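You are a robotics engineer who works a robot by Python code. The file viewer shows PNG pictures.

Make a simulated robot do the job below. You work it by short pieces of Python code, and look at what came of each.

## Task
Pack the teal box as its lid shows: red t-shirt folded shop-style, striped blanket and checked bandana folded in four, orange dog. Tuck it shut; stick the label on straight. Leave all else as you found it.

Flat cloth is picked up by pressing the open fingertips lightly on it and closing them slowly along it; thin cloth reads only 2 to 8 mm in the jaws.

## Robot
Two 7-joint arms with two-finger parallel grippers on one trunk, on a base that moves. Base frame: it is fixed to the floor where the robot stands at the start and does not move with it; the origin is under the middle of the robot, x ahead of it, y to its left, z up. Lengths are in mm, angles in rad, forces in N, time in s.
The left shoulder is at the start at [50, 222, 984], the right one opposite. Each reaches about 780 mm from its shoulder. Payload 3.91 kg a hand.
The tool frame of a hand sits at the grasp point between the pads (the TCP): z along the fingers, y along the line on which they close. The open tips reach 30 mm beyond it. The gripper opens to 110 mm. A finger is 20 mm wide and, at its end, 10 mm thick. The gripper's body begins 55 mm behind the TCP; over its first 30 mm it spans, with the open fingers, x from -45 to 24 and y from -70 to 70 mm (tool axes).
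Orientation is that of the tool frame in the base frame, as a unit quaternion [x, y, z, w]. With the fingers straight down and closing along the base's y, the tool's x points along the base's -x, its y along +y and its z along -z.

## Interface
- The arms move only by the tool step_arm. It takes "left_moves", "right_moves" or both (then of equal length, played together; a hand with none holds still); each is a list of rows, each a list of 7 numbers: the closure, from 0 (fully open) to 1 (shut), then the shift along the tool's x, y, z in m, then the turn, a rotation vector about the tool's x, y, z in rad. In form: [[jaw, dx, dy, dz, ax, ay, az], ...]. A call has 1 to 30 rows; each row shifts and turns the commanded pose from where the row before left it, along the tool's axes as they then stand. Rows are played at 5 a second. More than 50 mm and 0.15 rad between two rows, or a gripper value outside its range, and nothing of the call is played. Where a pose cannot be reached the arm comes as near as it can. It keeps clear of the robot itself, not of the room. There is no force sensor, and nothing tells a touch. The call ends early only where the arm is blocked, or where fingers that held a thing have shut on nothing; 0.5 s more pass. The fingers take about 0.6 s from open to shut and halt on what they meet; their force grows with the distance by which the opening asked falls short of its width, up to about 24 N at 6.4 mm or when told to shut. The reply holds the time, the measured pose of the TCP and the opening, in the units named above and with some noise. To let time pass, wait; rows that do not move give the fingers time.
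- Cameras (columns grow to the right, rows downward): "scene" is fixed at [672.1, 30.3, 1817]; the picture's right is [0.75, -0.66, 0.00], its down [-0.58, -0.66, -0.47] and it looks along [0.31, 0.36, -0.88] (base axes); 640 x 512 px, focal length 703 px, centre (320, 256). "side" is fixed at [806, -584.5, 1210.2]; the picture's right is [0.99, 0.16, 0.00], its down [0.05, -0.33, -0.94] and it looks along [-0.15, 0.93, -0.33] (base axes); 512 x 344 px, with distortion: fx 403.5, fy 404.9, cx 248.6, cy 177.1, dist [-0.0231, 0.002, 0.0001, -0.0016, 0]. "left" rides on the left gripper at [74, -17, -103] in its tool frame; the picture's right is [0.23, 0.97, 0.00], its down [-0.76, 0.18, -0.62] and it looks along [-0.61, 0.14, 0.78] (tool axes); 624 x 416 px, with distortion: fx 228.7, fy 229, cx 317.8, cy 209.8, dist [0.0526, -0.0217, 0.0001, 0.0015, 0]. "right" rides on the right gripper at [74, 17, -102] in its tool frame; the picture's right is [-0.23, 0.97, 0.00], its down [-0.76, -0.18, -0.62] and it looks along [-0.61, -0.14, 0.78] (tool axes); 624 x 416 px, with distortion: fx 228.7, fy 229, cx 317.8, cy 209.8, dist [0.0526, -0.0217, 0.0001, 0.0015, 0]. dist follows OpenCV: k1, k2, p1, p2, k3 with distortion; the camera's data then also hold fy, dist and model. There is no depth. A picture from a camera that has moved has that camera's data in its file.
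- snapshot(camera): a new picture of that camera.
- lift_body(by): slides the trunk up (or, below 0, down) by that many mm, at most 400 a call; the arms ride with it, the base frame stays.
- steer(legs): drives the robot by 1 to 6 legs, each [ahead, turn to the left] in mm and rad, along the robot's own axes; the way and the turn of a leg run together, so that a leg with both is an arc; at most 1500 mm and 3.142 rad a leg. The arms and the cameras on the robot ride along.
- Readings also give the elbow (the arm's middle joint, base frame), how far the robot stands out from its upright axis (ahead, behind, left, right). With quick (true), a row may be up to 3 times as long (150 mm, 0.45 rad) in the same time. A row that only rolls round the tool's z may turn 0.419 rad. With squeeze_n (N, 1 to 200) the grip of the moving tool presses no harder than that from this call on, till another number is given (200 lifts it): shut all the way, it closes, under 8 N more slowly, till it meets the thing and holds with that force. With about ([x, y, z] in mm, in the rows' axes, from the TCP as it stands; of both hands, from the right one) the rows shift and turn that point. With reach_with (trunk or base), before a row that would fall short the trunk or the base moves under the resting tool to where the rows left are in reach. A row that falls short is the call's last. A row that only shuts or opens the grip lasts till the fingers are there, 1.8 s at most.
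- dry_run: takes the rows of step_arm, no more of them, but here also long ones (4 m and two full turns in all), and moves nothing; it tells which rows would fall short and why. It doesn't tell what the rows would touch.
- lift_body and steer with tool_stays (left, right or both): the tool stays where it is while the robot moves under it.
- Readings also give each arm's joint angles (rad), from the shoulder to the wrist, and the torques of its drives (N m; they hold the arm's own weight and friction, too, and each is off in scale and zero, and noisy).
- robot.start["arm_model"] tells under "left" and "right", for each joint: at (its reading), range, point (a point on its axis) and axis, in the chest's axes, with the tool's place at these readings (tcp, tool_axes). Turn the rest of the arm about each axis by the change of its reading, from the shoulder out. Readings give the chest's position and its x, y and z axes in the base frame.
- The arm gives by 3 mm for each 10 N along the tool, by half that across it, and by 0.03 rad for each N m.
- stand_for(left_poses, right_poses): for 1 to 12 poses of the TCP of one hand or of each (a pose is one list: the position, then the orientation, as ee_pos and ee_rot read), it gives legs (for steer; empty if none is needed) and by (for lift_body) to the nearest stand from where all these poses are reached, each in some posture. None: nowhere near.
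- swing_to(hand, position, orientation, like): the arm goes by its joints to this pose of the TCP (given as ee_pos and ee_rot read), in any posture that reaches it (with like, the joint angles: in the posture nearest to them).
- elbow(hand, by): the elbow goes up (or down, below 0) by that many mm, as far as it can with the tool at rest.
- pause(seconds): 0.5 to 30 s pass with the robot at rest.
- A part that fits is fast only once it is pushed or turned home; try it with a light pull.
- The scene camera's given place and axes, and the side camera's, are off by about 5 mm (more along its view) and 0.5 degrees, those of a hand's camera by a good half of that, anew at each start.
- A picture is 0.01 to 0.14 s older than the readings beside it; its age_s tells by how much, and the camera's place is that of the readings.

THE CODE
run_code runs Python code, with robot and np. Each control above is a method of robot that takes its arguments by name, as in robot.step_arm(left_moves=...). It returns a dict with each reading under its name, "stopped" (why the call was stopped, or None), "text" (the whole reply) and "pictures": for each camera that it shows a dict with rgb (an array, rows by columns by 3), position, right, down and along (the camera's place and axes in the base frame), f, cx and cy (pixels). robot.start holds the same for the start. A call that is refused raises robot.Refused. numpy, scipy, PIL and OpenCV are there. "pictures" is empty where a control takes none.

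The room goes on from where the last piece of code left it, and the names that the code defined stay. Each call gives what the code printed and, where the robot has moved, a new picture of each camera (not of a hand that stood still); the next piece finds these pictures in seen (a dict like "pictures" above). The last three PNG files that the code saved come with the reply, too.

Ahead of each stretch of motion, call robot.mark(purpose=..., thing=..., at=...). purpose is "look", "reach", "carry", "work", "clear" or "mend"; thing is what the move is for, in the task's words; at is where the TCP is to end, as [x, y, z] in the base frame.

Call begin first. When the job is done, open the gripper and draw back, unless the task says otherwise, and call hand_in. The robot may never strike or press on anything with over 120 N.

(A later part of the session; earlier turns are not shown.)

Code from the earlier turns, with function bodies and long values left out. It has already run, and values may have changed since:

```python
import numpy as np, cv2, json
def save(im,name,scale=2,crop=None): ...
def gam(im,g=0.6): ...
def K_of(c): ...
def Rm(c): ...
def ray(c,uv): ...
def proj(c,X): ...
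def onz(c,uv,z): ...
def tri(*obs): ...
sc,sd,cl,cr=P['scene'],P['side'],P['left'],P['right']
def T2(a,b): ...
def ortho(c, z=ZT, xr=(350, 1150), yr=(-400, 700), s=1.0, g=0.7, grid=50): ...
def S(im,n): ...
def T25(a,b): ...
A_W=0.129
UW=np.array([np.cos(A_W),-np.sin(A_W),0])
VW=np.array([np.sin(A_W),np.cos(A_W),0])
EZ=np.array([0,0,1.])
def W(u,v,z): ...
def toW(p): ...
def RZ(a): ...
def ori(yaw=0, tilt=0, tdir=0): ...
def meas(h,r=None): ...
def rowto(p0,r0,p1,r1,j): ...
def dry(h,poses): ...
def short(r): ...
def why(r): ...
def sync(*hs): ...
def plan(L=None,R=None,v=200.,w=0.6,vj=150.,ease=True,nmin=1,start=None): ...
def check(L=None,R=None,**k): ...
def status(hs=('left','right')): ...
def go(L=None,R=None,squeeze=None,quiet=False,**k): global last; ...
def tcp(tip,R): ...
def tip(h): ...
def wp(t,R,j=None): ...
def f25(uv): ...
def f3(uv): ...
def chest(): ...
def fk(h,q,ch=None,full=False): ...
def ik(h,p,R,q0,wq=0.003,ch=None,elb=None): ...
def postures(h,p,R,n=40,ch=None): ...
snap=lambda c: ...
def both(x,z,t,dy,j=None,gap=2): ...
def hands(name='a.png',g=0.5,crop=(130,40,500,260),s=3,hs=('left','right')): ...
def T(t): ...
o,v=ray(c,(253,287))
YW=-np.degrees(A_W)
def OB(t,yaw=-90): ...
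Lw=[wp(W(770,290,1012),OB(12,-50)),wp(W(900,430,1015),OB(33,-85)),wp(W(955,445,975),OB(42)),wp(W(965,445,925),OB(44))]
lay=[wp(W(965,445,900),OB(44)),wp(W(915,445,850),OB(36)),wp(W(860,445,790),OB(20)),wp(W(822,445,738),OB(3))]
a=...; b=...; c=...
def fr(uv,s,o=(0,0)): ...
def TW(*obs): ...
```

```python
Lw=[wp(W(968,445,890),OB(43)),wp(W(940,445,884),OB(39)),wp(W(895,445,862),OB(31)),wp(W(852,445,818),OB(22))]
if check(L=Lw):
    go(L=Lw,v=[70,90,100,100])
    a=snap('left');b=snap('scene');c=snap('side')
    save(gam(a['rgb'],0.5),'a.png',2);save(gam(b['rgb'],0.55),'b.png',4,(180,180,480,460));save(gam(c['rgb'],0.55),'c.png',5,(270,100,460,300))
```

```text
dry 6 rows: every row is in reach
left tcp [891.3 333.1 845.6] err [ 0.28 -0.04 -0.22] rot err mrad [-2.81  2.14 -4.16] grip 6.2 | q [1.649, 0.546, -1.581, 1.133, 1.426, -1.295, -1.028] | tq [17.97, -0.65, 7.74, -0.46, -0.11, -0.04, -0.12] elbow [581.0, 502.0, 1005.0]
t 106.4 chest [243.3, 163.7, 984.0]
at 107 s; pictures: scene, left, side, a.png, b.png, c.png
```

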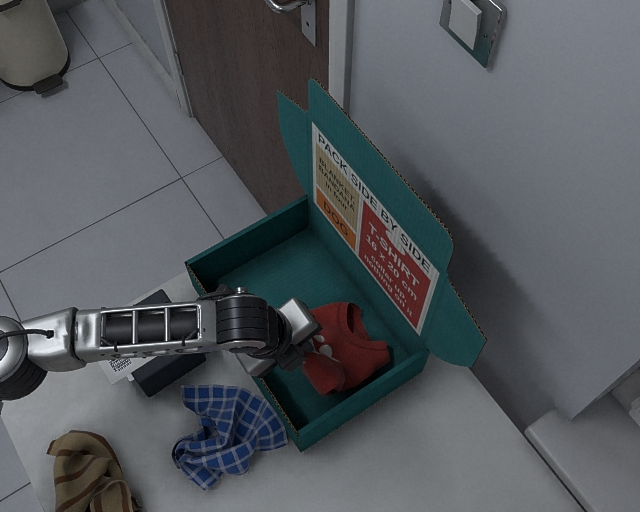

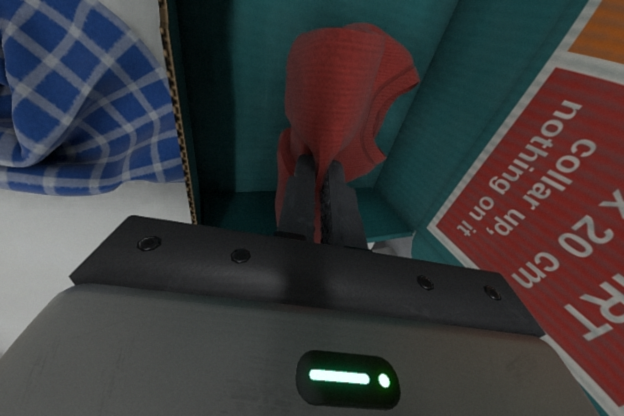

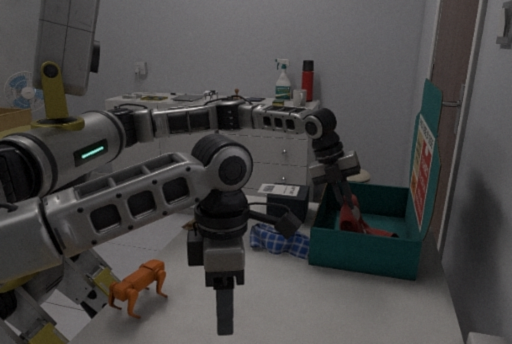

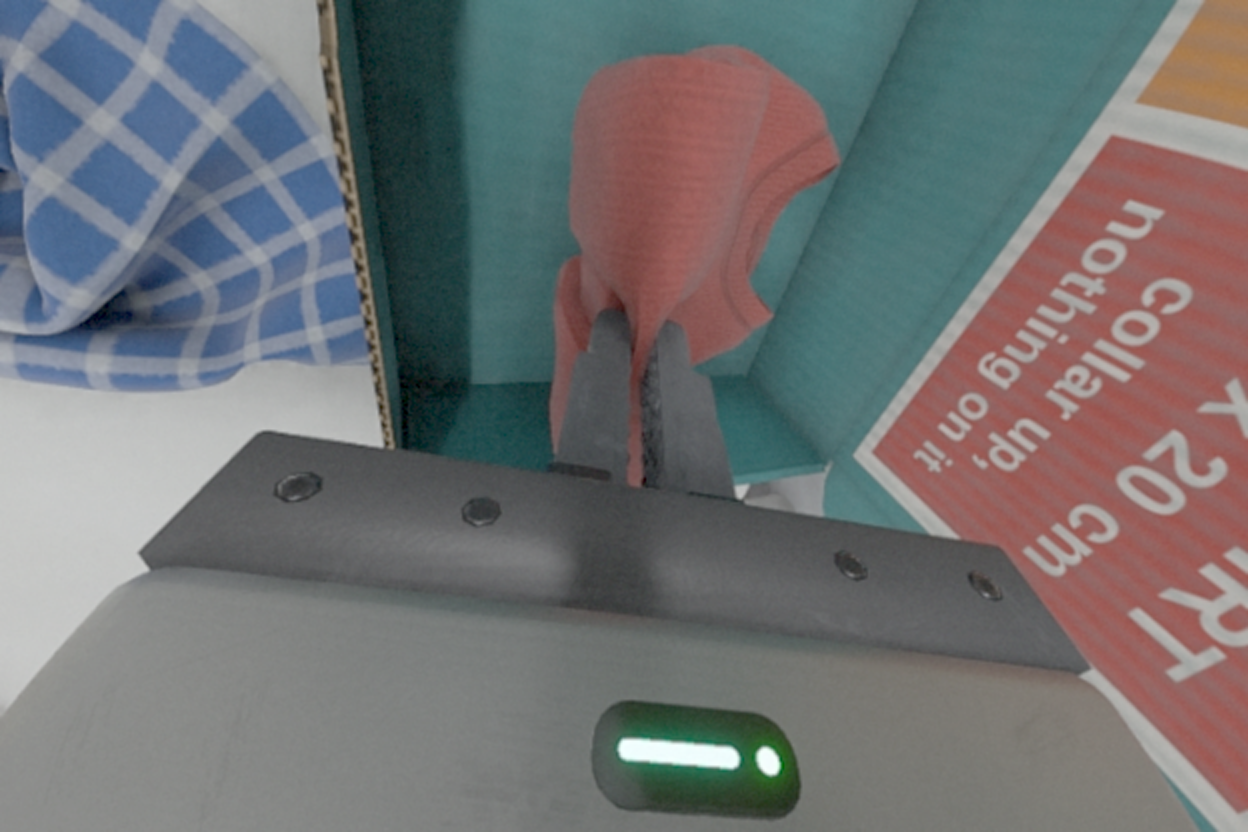

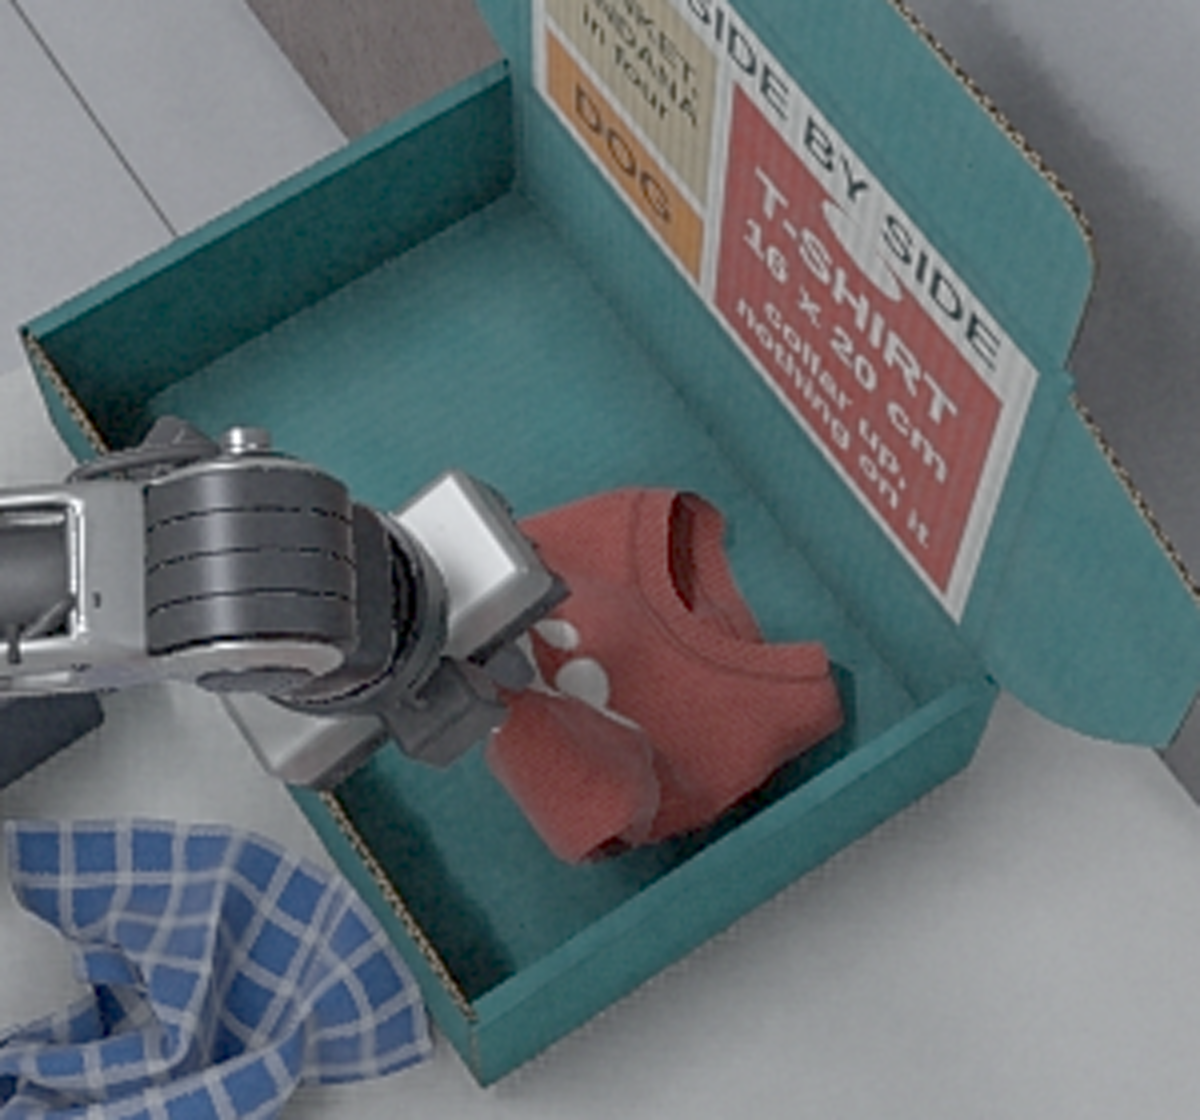

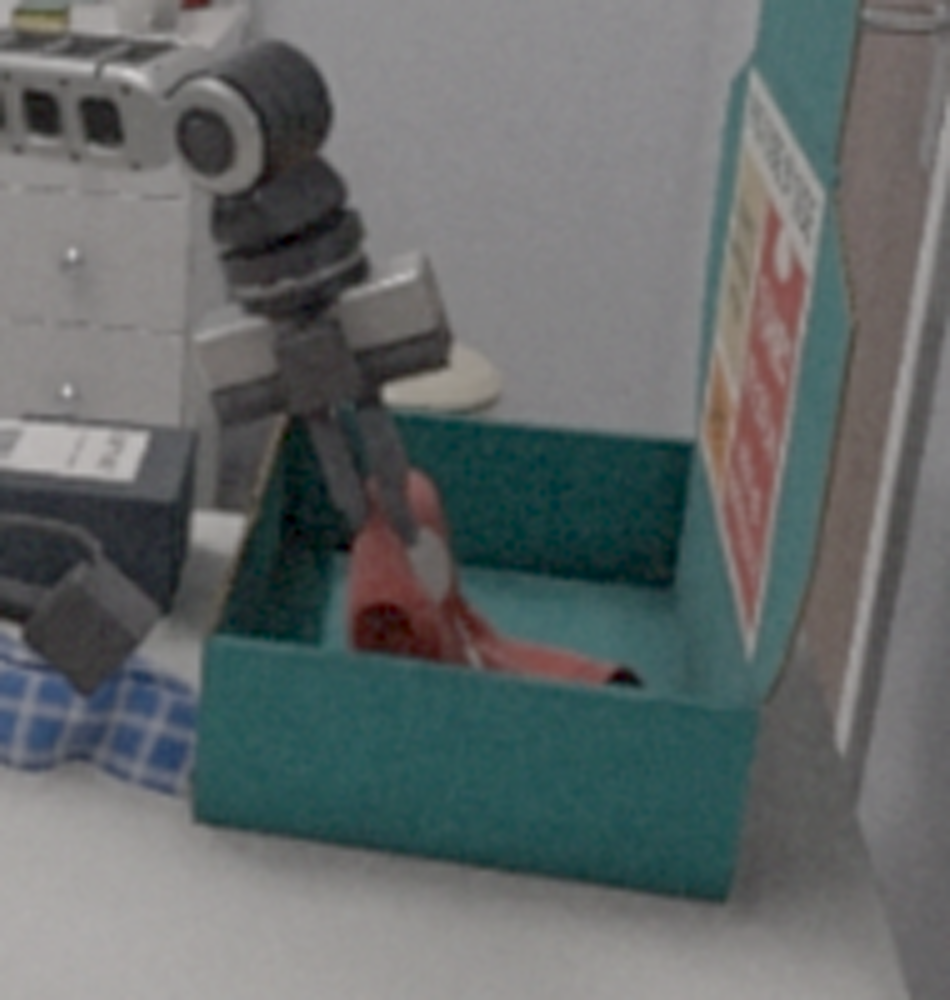

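```python
Lw=[wp(W(823,445,783),OB(12)),wp(W(814,445,755),OB(5)),wp(W(814,445,738),OB(3))]
if check(L=Lw):
    go(L=Lw,v=[80,60,50])
    a=snap('left');b=snap('scene');c=snap('side')
    save(gam(a['rgb'],0.45),'a.png',2);save(gam(b['rgb'],0.55),'b.png',4,(180,180,480,460))
```

```text
dry 5 rows: every row is in reach
left tcp [862.8 336.4 768. ] err [-0.13 -0.39  0.04] rot err mrad [-2.12  1.48 -2.69] grip 5.9 | q [1.532, 0.415, -1.606, 0.873, 1.557, -1.461, -1.176] | tq [19.23, 0.07, 5.69, 0.15, -0.12, -0.11, -0.04] elbow [594.0, 465.0, 975.0]
t 108.4 chest [243.2, 163.7, 987.0]
at 108 s; pictures: scene, left, side, a.png, b.png
```

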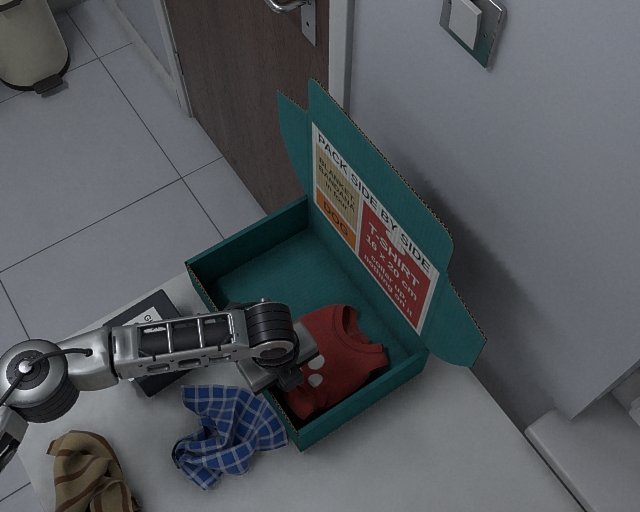

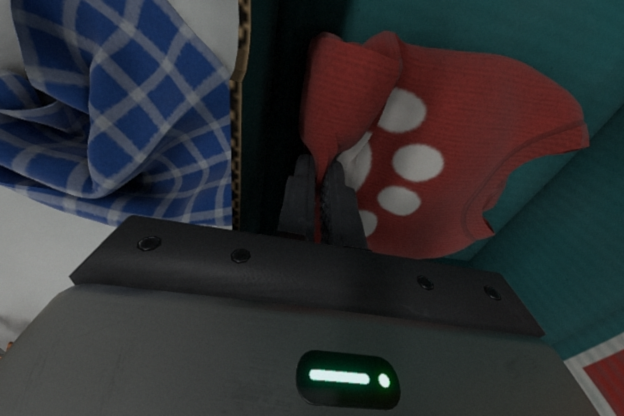

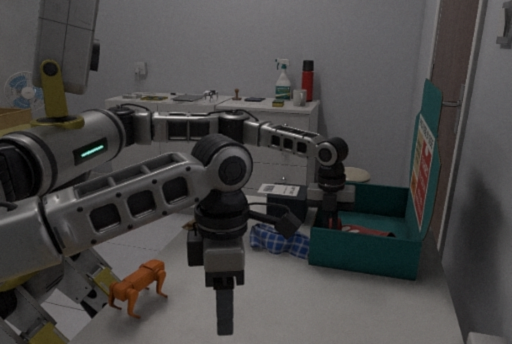

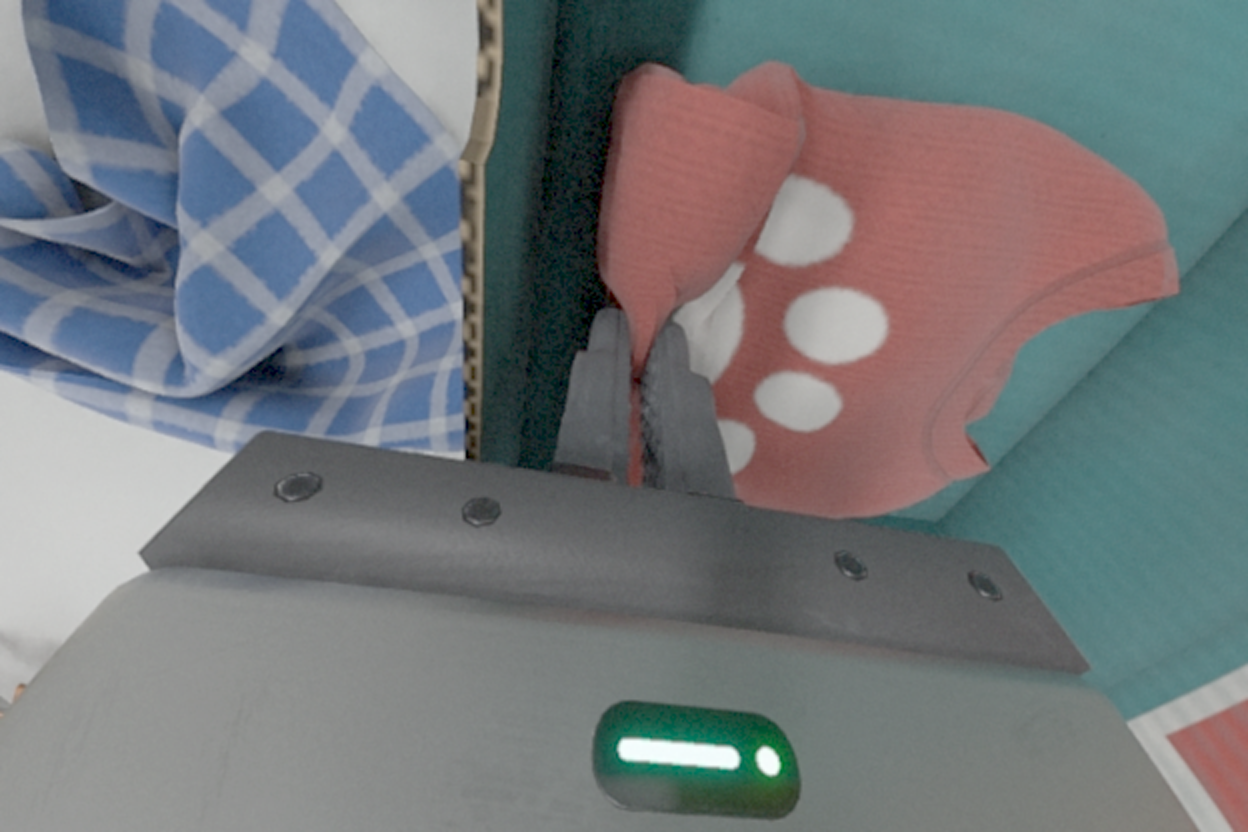

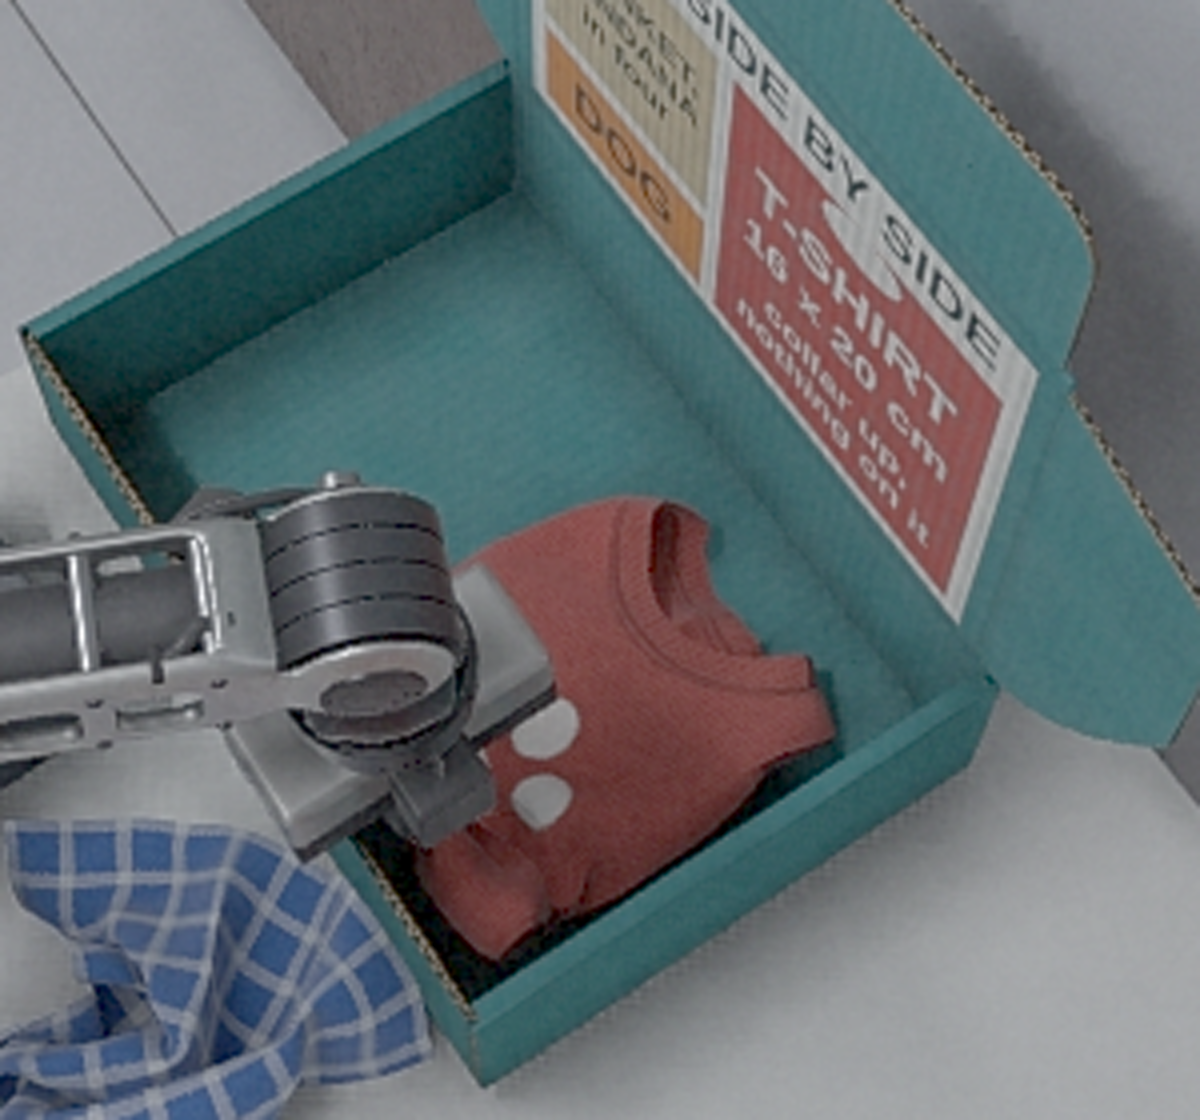

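```python
Lw=[wp(W(827,445,735),OB(3),0),wp(W(827,445,738),OB(2),26),wp(W(818,445,754),OB(0),26),wp(W(810,445,768),OB(-2),22),wp(W(808,455,850),OB(0),30)]
if check(L=Lw):
    robot.mark(purpose="clear",thing="red t-shirt",at=[float(x) for x in W(808,455,880)])
    go(L=Lw,v=[40,40,50,50,130],vj=65)
    a=snap('left');b=snap('scene');c=snap('side')
    save(gam(a['rgb'],0.45),'a.png',2);save(gam(b['rgb'],0.55),'b.png',4,(180,180,480,460))
```

```text
dry 6 rows: every row is in reach
left tcp [860.2 346.8 881.1] err [ 0.38 -0.48  1.1 ] rot err mrad [ 0.18  2.82 -2.63] grip 30.5 | q [1.73, 0.368, -1.581, 0.74, 1.637, -1.714, -1.258] | tq [19.09, -0.76, 5.25, -0.61, -0.11, -0.17, -0.05] elbow [595.0, 451.0, 1029.0]
t 111.2 chest [243.2, 163.6, 984.4]
at 111 s; pictures: scene, left, side, a.png, b.png
```

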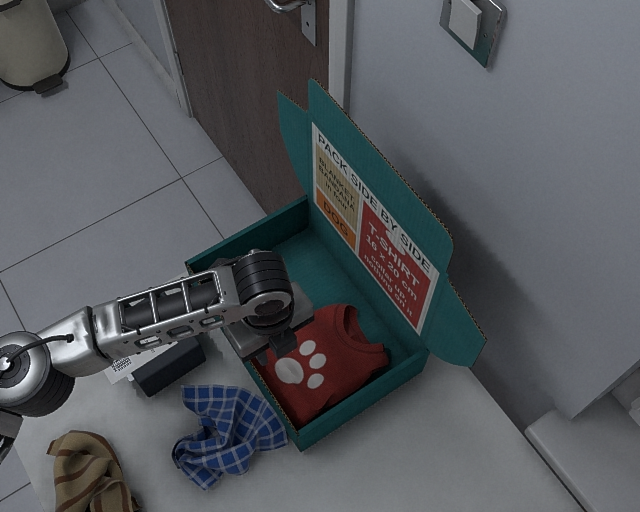

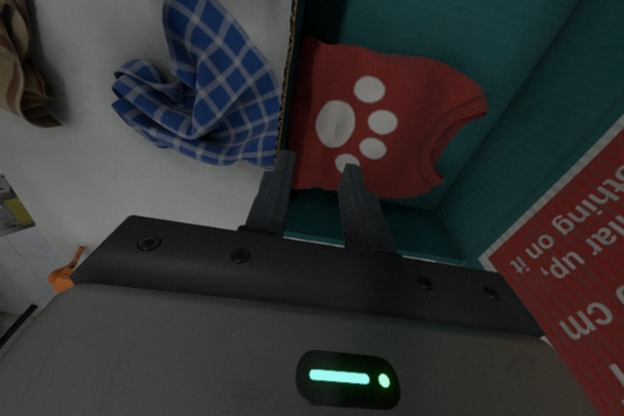

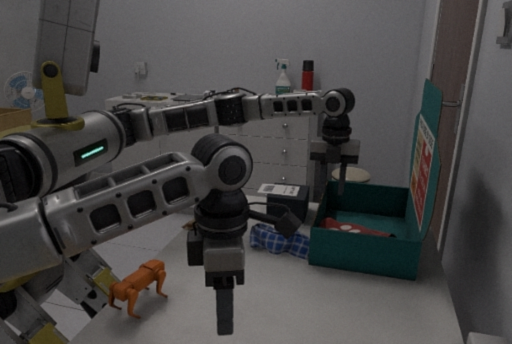

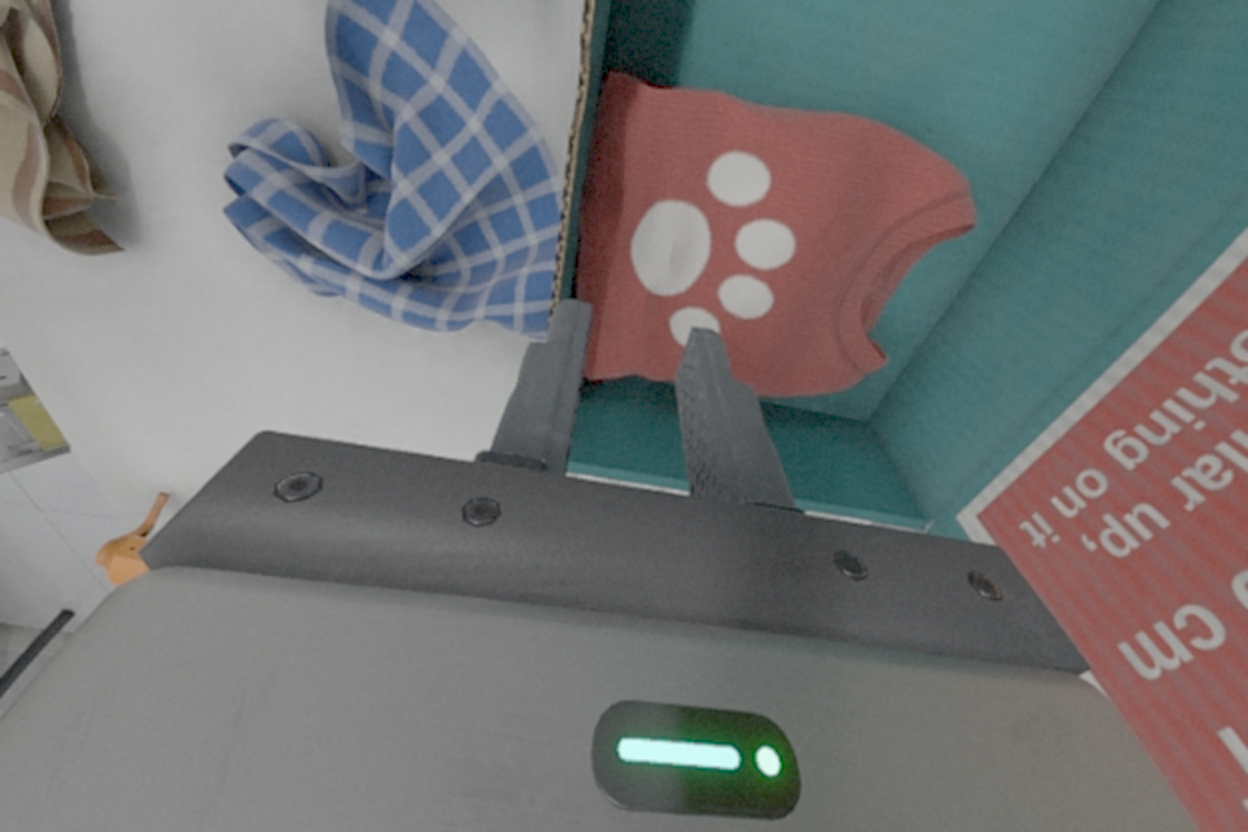

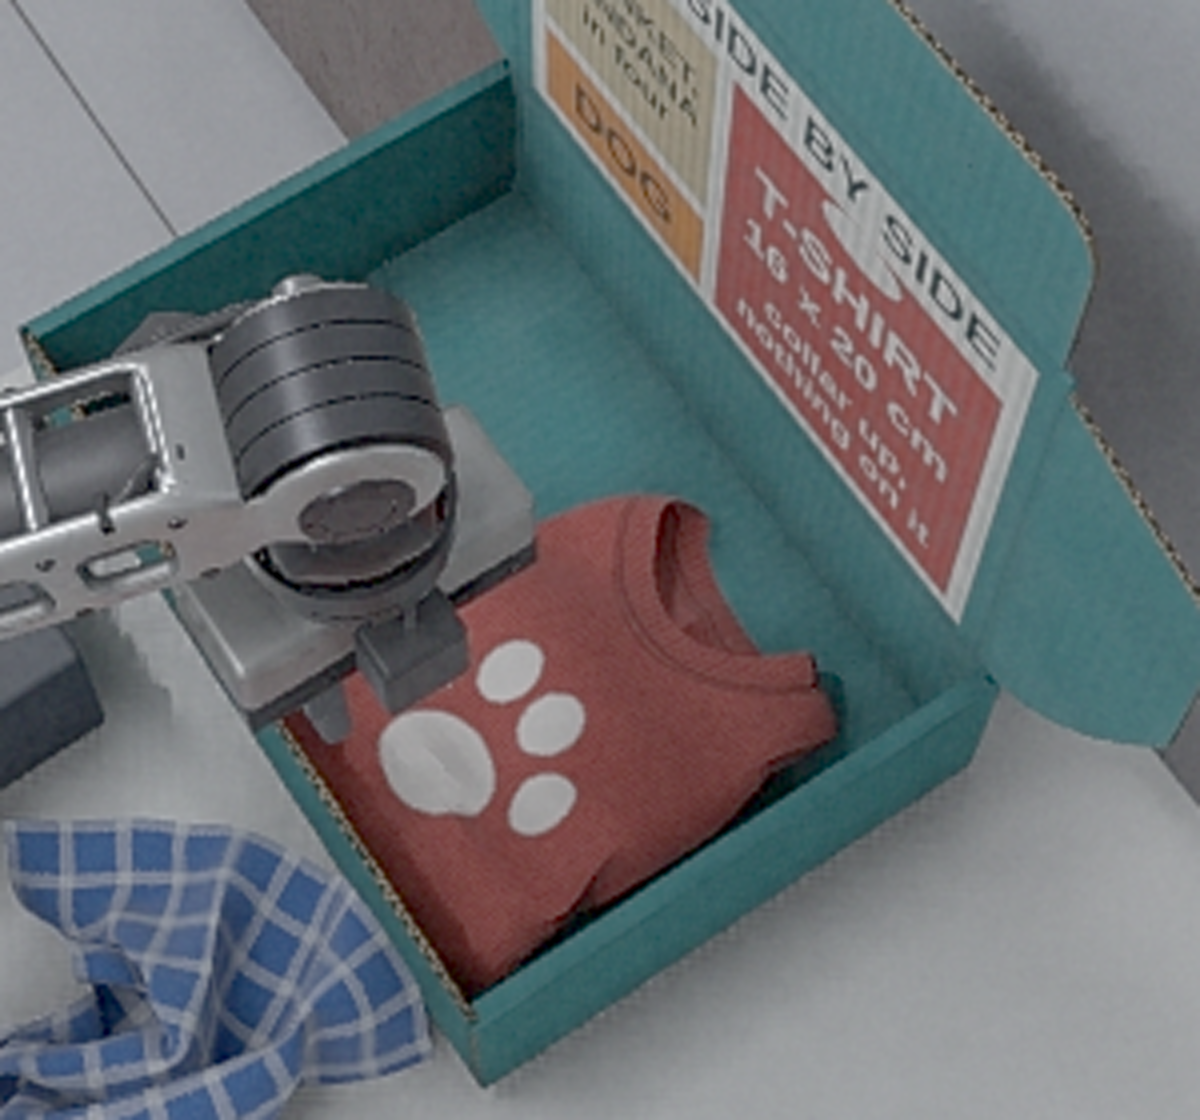

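```python
o4=(180,180)
for n,pa,pb in [('pad',(670,247),(437,762)),('toeR',(695,325),(542,803)),('toe2',(746,297),(551,723)),('toe3',(765,245),(510,670)),('neckR',(886,362),(813,660)),('neckL',(974,225),(688,503)),('corner FR',(590,380),(485,990))]:
    print(n,TW((a,fr(pa,2)),(b,fr(pb,4,o4))))
def orthoW(c,z,ur,vr,s=2.0,g=0.55,grid=50):
    c2=dict(c); Rw_=np.array([UW,VW,EZ])
    for k in ('position','right','down','along'): c2[k]=Rw_@np.array(c[k],float)
    return ortho(c2,z=z,xr=ur,yr=vr,s=s,g=g,grid=grid)
S(np.hstack([orthoW(a,740,(740,1040),(320,600),2.5,0.45),orthoW(b,740,(740,1040),(320,600),2.5)]),'a.png')
save(gam(c['rgb'],0.5),'c.png',9,(300,190,430,280))
```

```text
pad (array([828.38, 454.74, 737.9 ]), [1.0, 1.0])
toeR (array([853.83, 416.4 , 740.5 ]), [0.6, 0.6])
toe2 (array([874.48, 440.66, 745.2 ]), [0.5, 0.5])
toe3 (array([873.27, 468.63, 745.3 ]), [0.4, 0.4])
neckR (array([985.2 , 410.35, 723.7 ]), [0.8, 0.8])
neckL (array([982.11, 496.36, 725.2 ]), [0.2, 0.2])
corner FR (array([797.33, 366.11, 741.8 ]), [2.6, 2.6])
at 111 s; pictures: a.png, c.png
```

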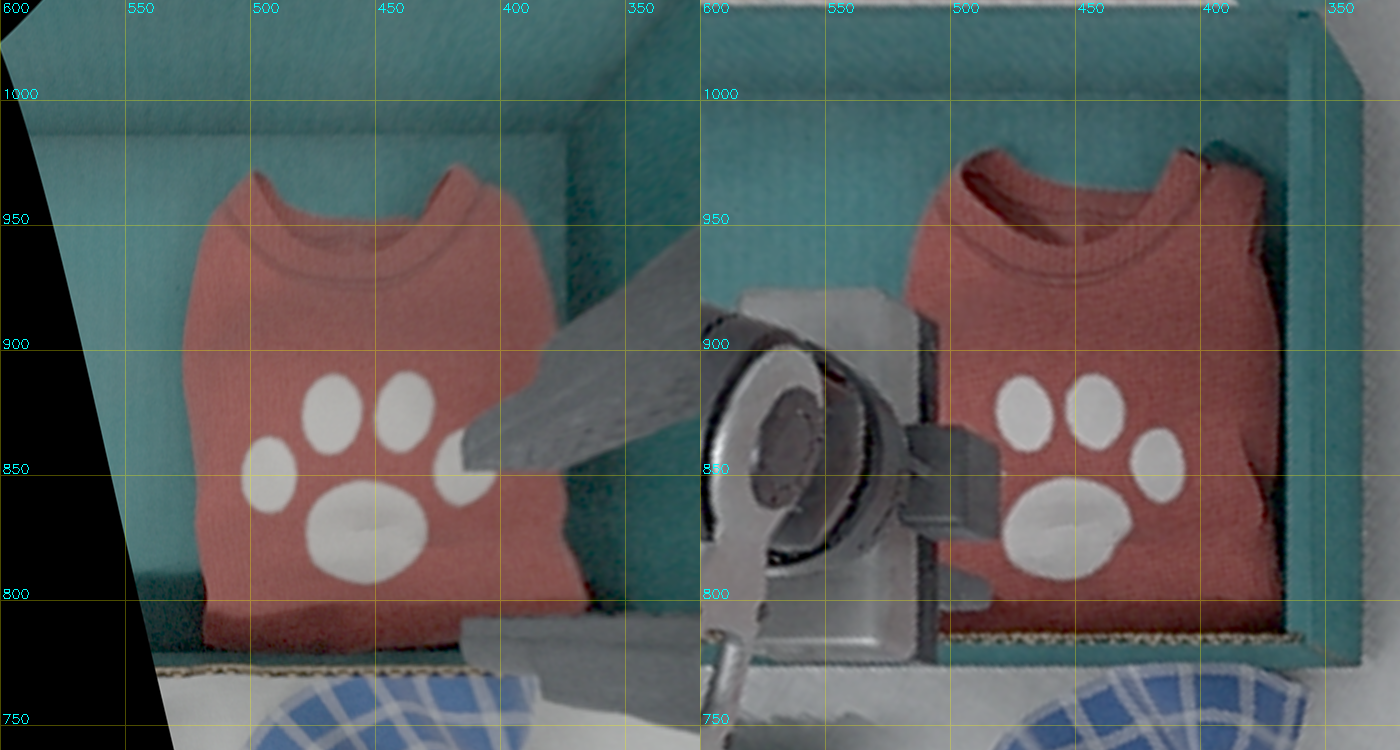

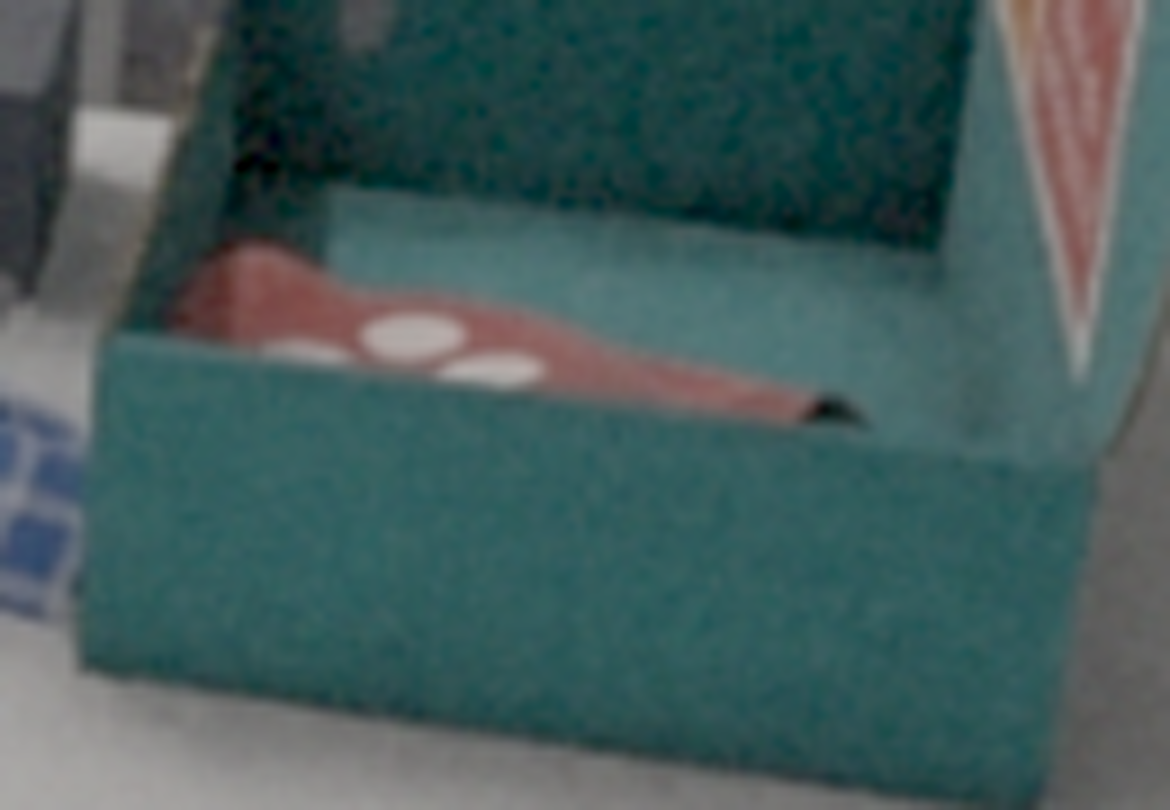

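```python
Lw=[wp(W(838,447,770),OB(5),24),wp(W(840,447,720),OB(5),24)]
if check(L=Lw+[wp(W(855,449,720),OB(7))]):
    robot.mark(purpose="work",thing="red t-shirt",at=[float(x) for x in W(853,448,750)])
    go(L=Lw,v=[130,60])
    print(toW(tip('left')))
```

```text
dry 5 rows: every row is in reach
left tcp [888.9 335.7 754.5] err [0.97 0.14 4.61] rot err mrad [ 1.12 -4.94 -1.24] grip 24.6 | q [1.517, 0.309, -1.627, 0.653, 1.569, -1.4, -1.288] | tq [15.17, -0.43, 3.93, -0.17, 0.0, -0.05, -0.08] elbow [601.0, 434.0, 967.0]
t 113.3 chest [242.6, 163.6, 983.8]
[841.09 447.31 724.63]
at 113 s; pictures: scene, left, side
```

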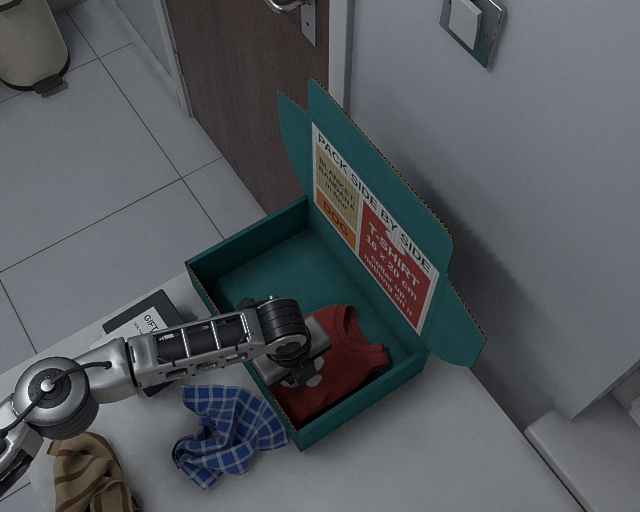

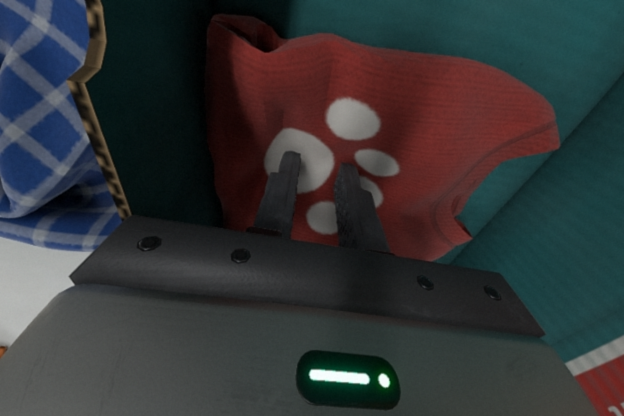

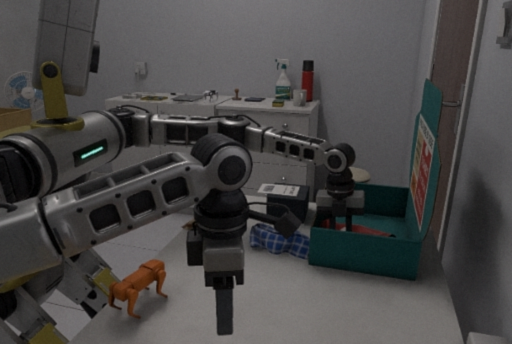

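```python
Lw=[wp(W(841,447,724.2),OB(5)),wp(W(856,448,724.5),OB(7)),wp(W(854,449,760),OB(7)),wp(W(800,460,860),OB(3,-75),50)]
if check(L=Lw):
    go(L=Lw,v=[20,30,90,160])
    a=snap('left');b=snap('scene');c=snap('side')
    S(np.hstack([orthoW(a,740,(740,1040),(320,600),2.5,0.45),orthoW(b,740,(740,1040),(320,600),2.5)]),'a.png')
    save(gam(c['rgb'],0.5),'c.png',9,(300,190,430,280))
```

```text
dry 6 rows: every row is in reach
left tcp [850.8 354.1 890.6] err [-0.17  0.63  0.64] rot err mrad [ 1.82 -2.29  0.39] grip 50.5 | q [1.752, 0.471, -1.578, 0.925, 1.632, -1.681, -0.913] | tq [19.26, -0.74, 6.26, -0.63, 0.0, -0.23, -0.09] elbow [585.0, 481.0, 1033.0]
t 116.0 chest [243.3, 163.7, 983.9]
at 116 s; pictures: scene, left, side, a.png, c.png
```

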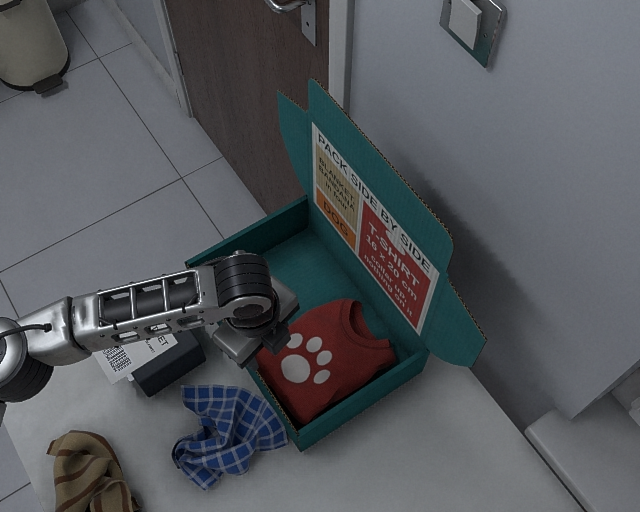

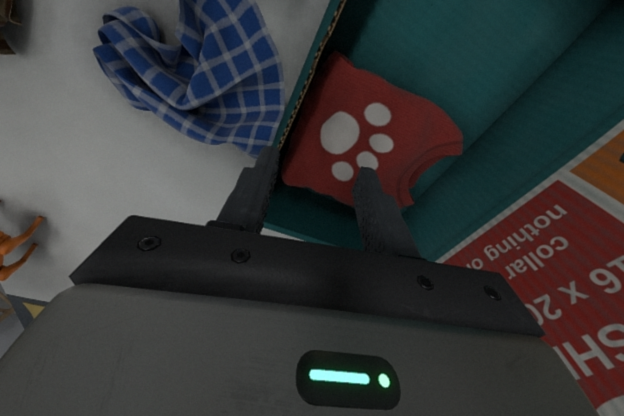

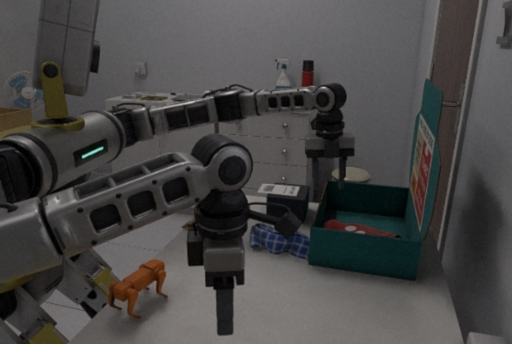

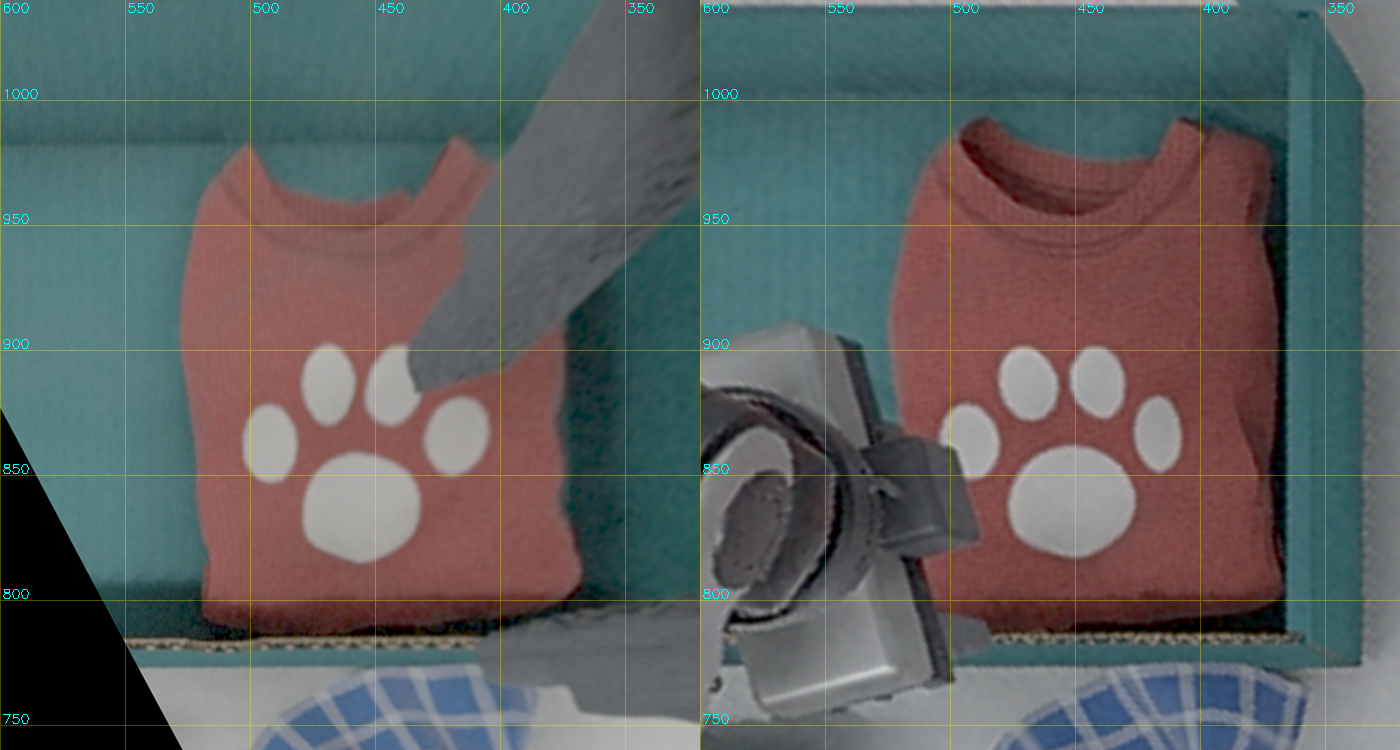

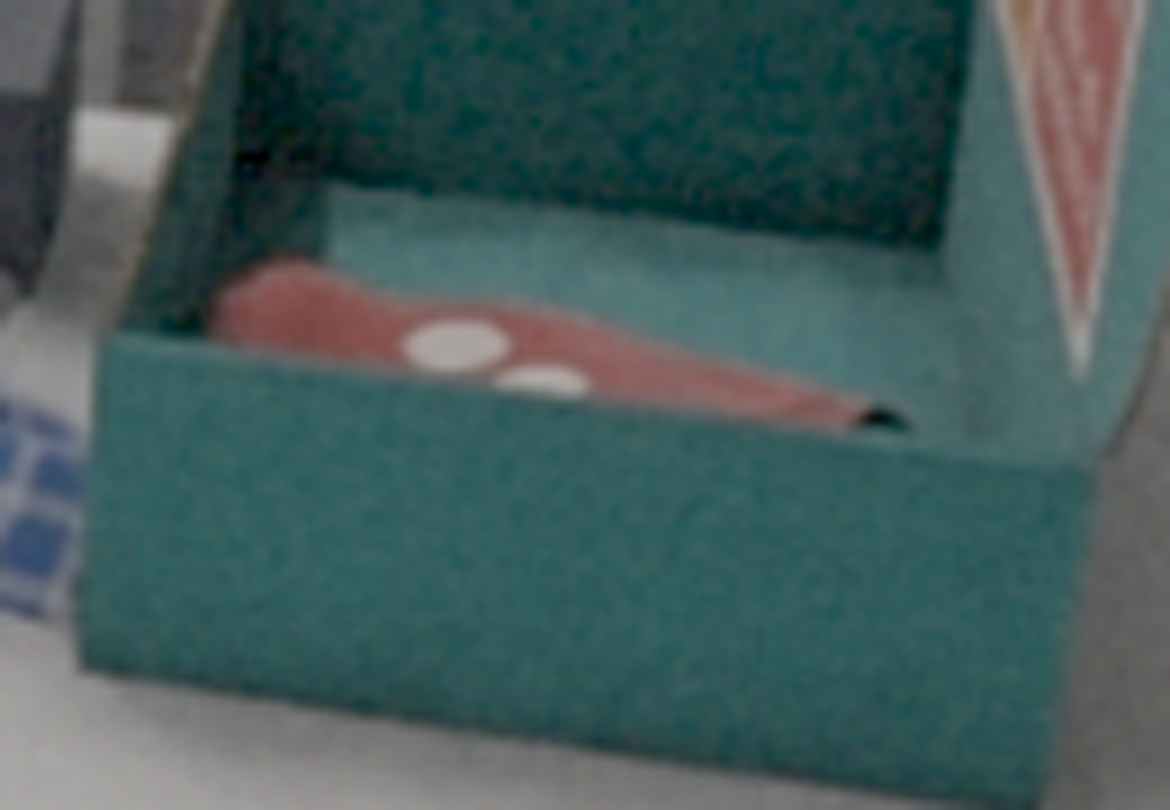

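```python
save(gam(cl['rgb'],0.55),'a.png',8,(235,145,400,255))
save(gam(b['rgb'],0.55),'b.png',9,(35,420,150,512))
save(gam(sd['rgb'],0.55),'c.png',14,(172,195,245,250))
```

```text
at 116 s; pictures: a.png, b.png, c.png
```

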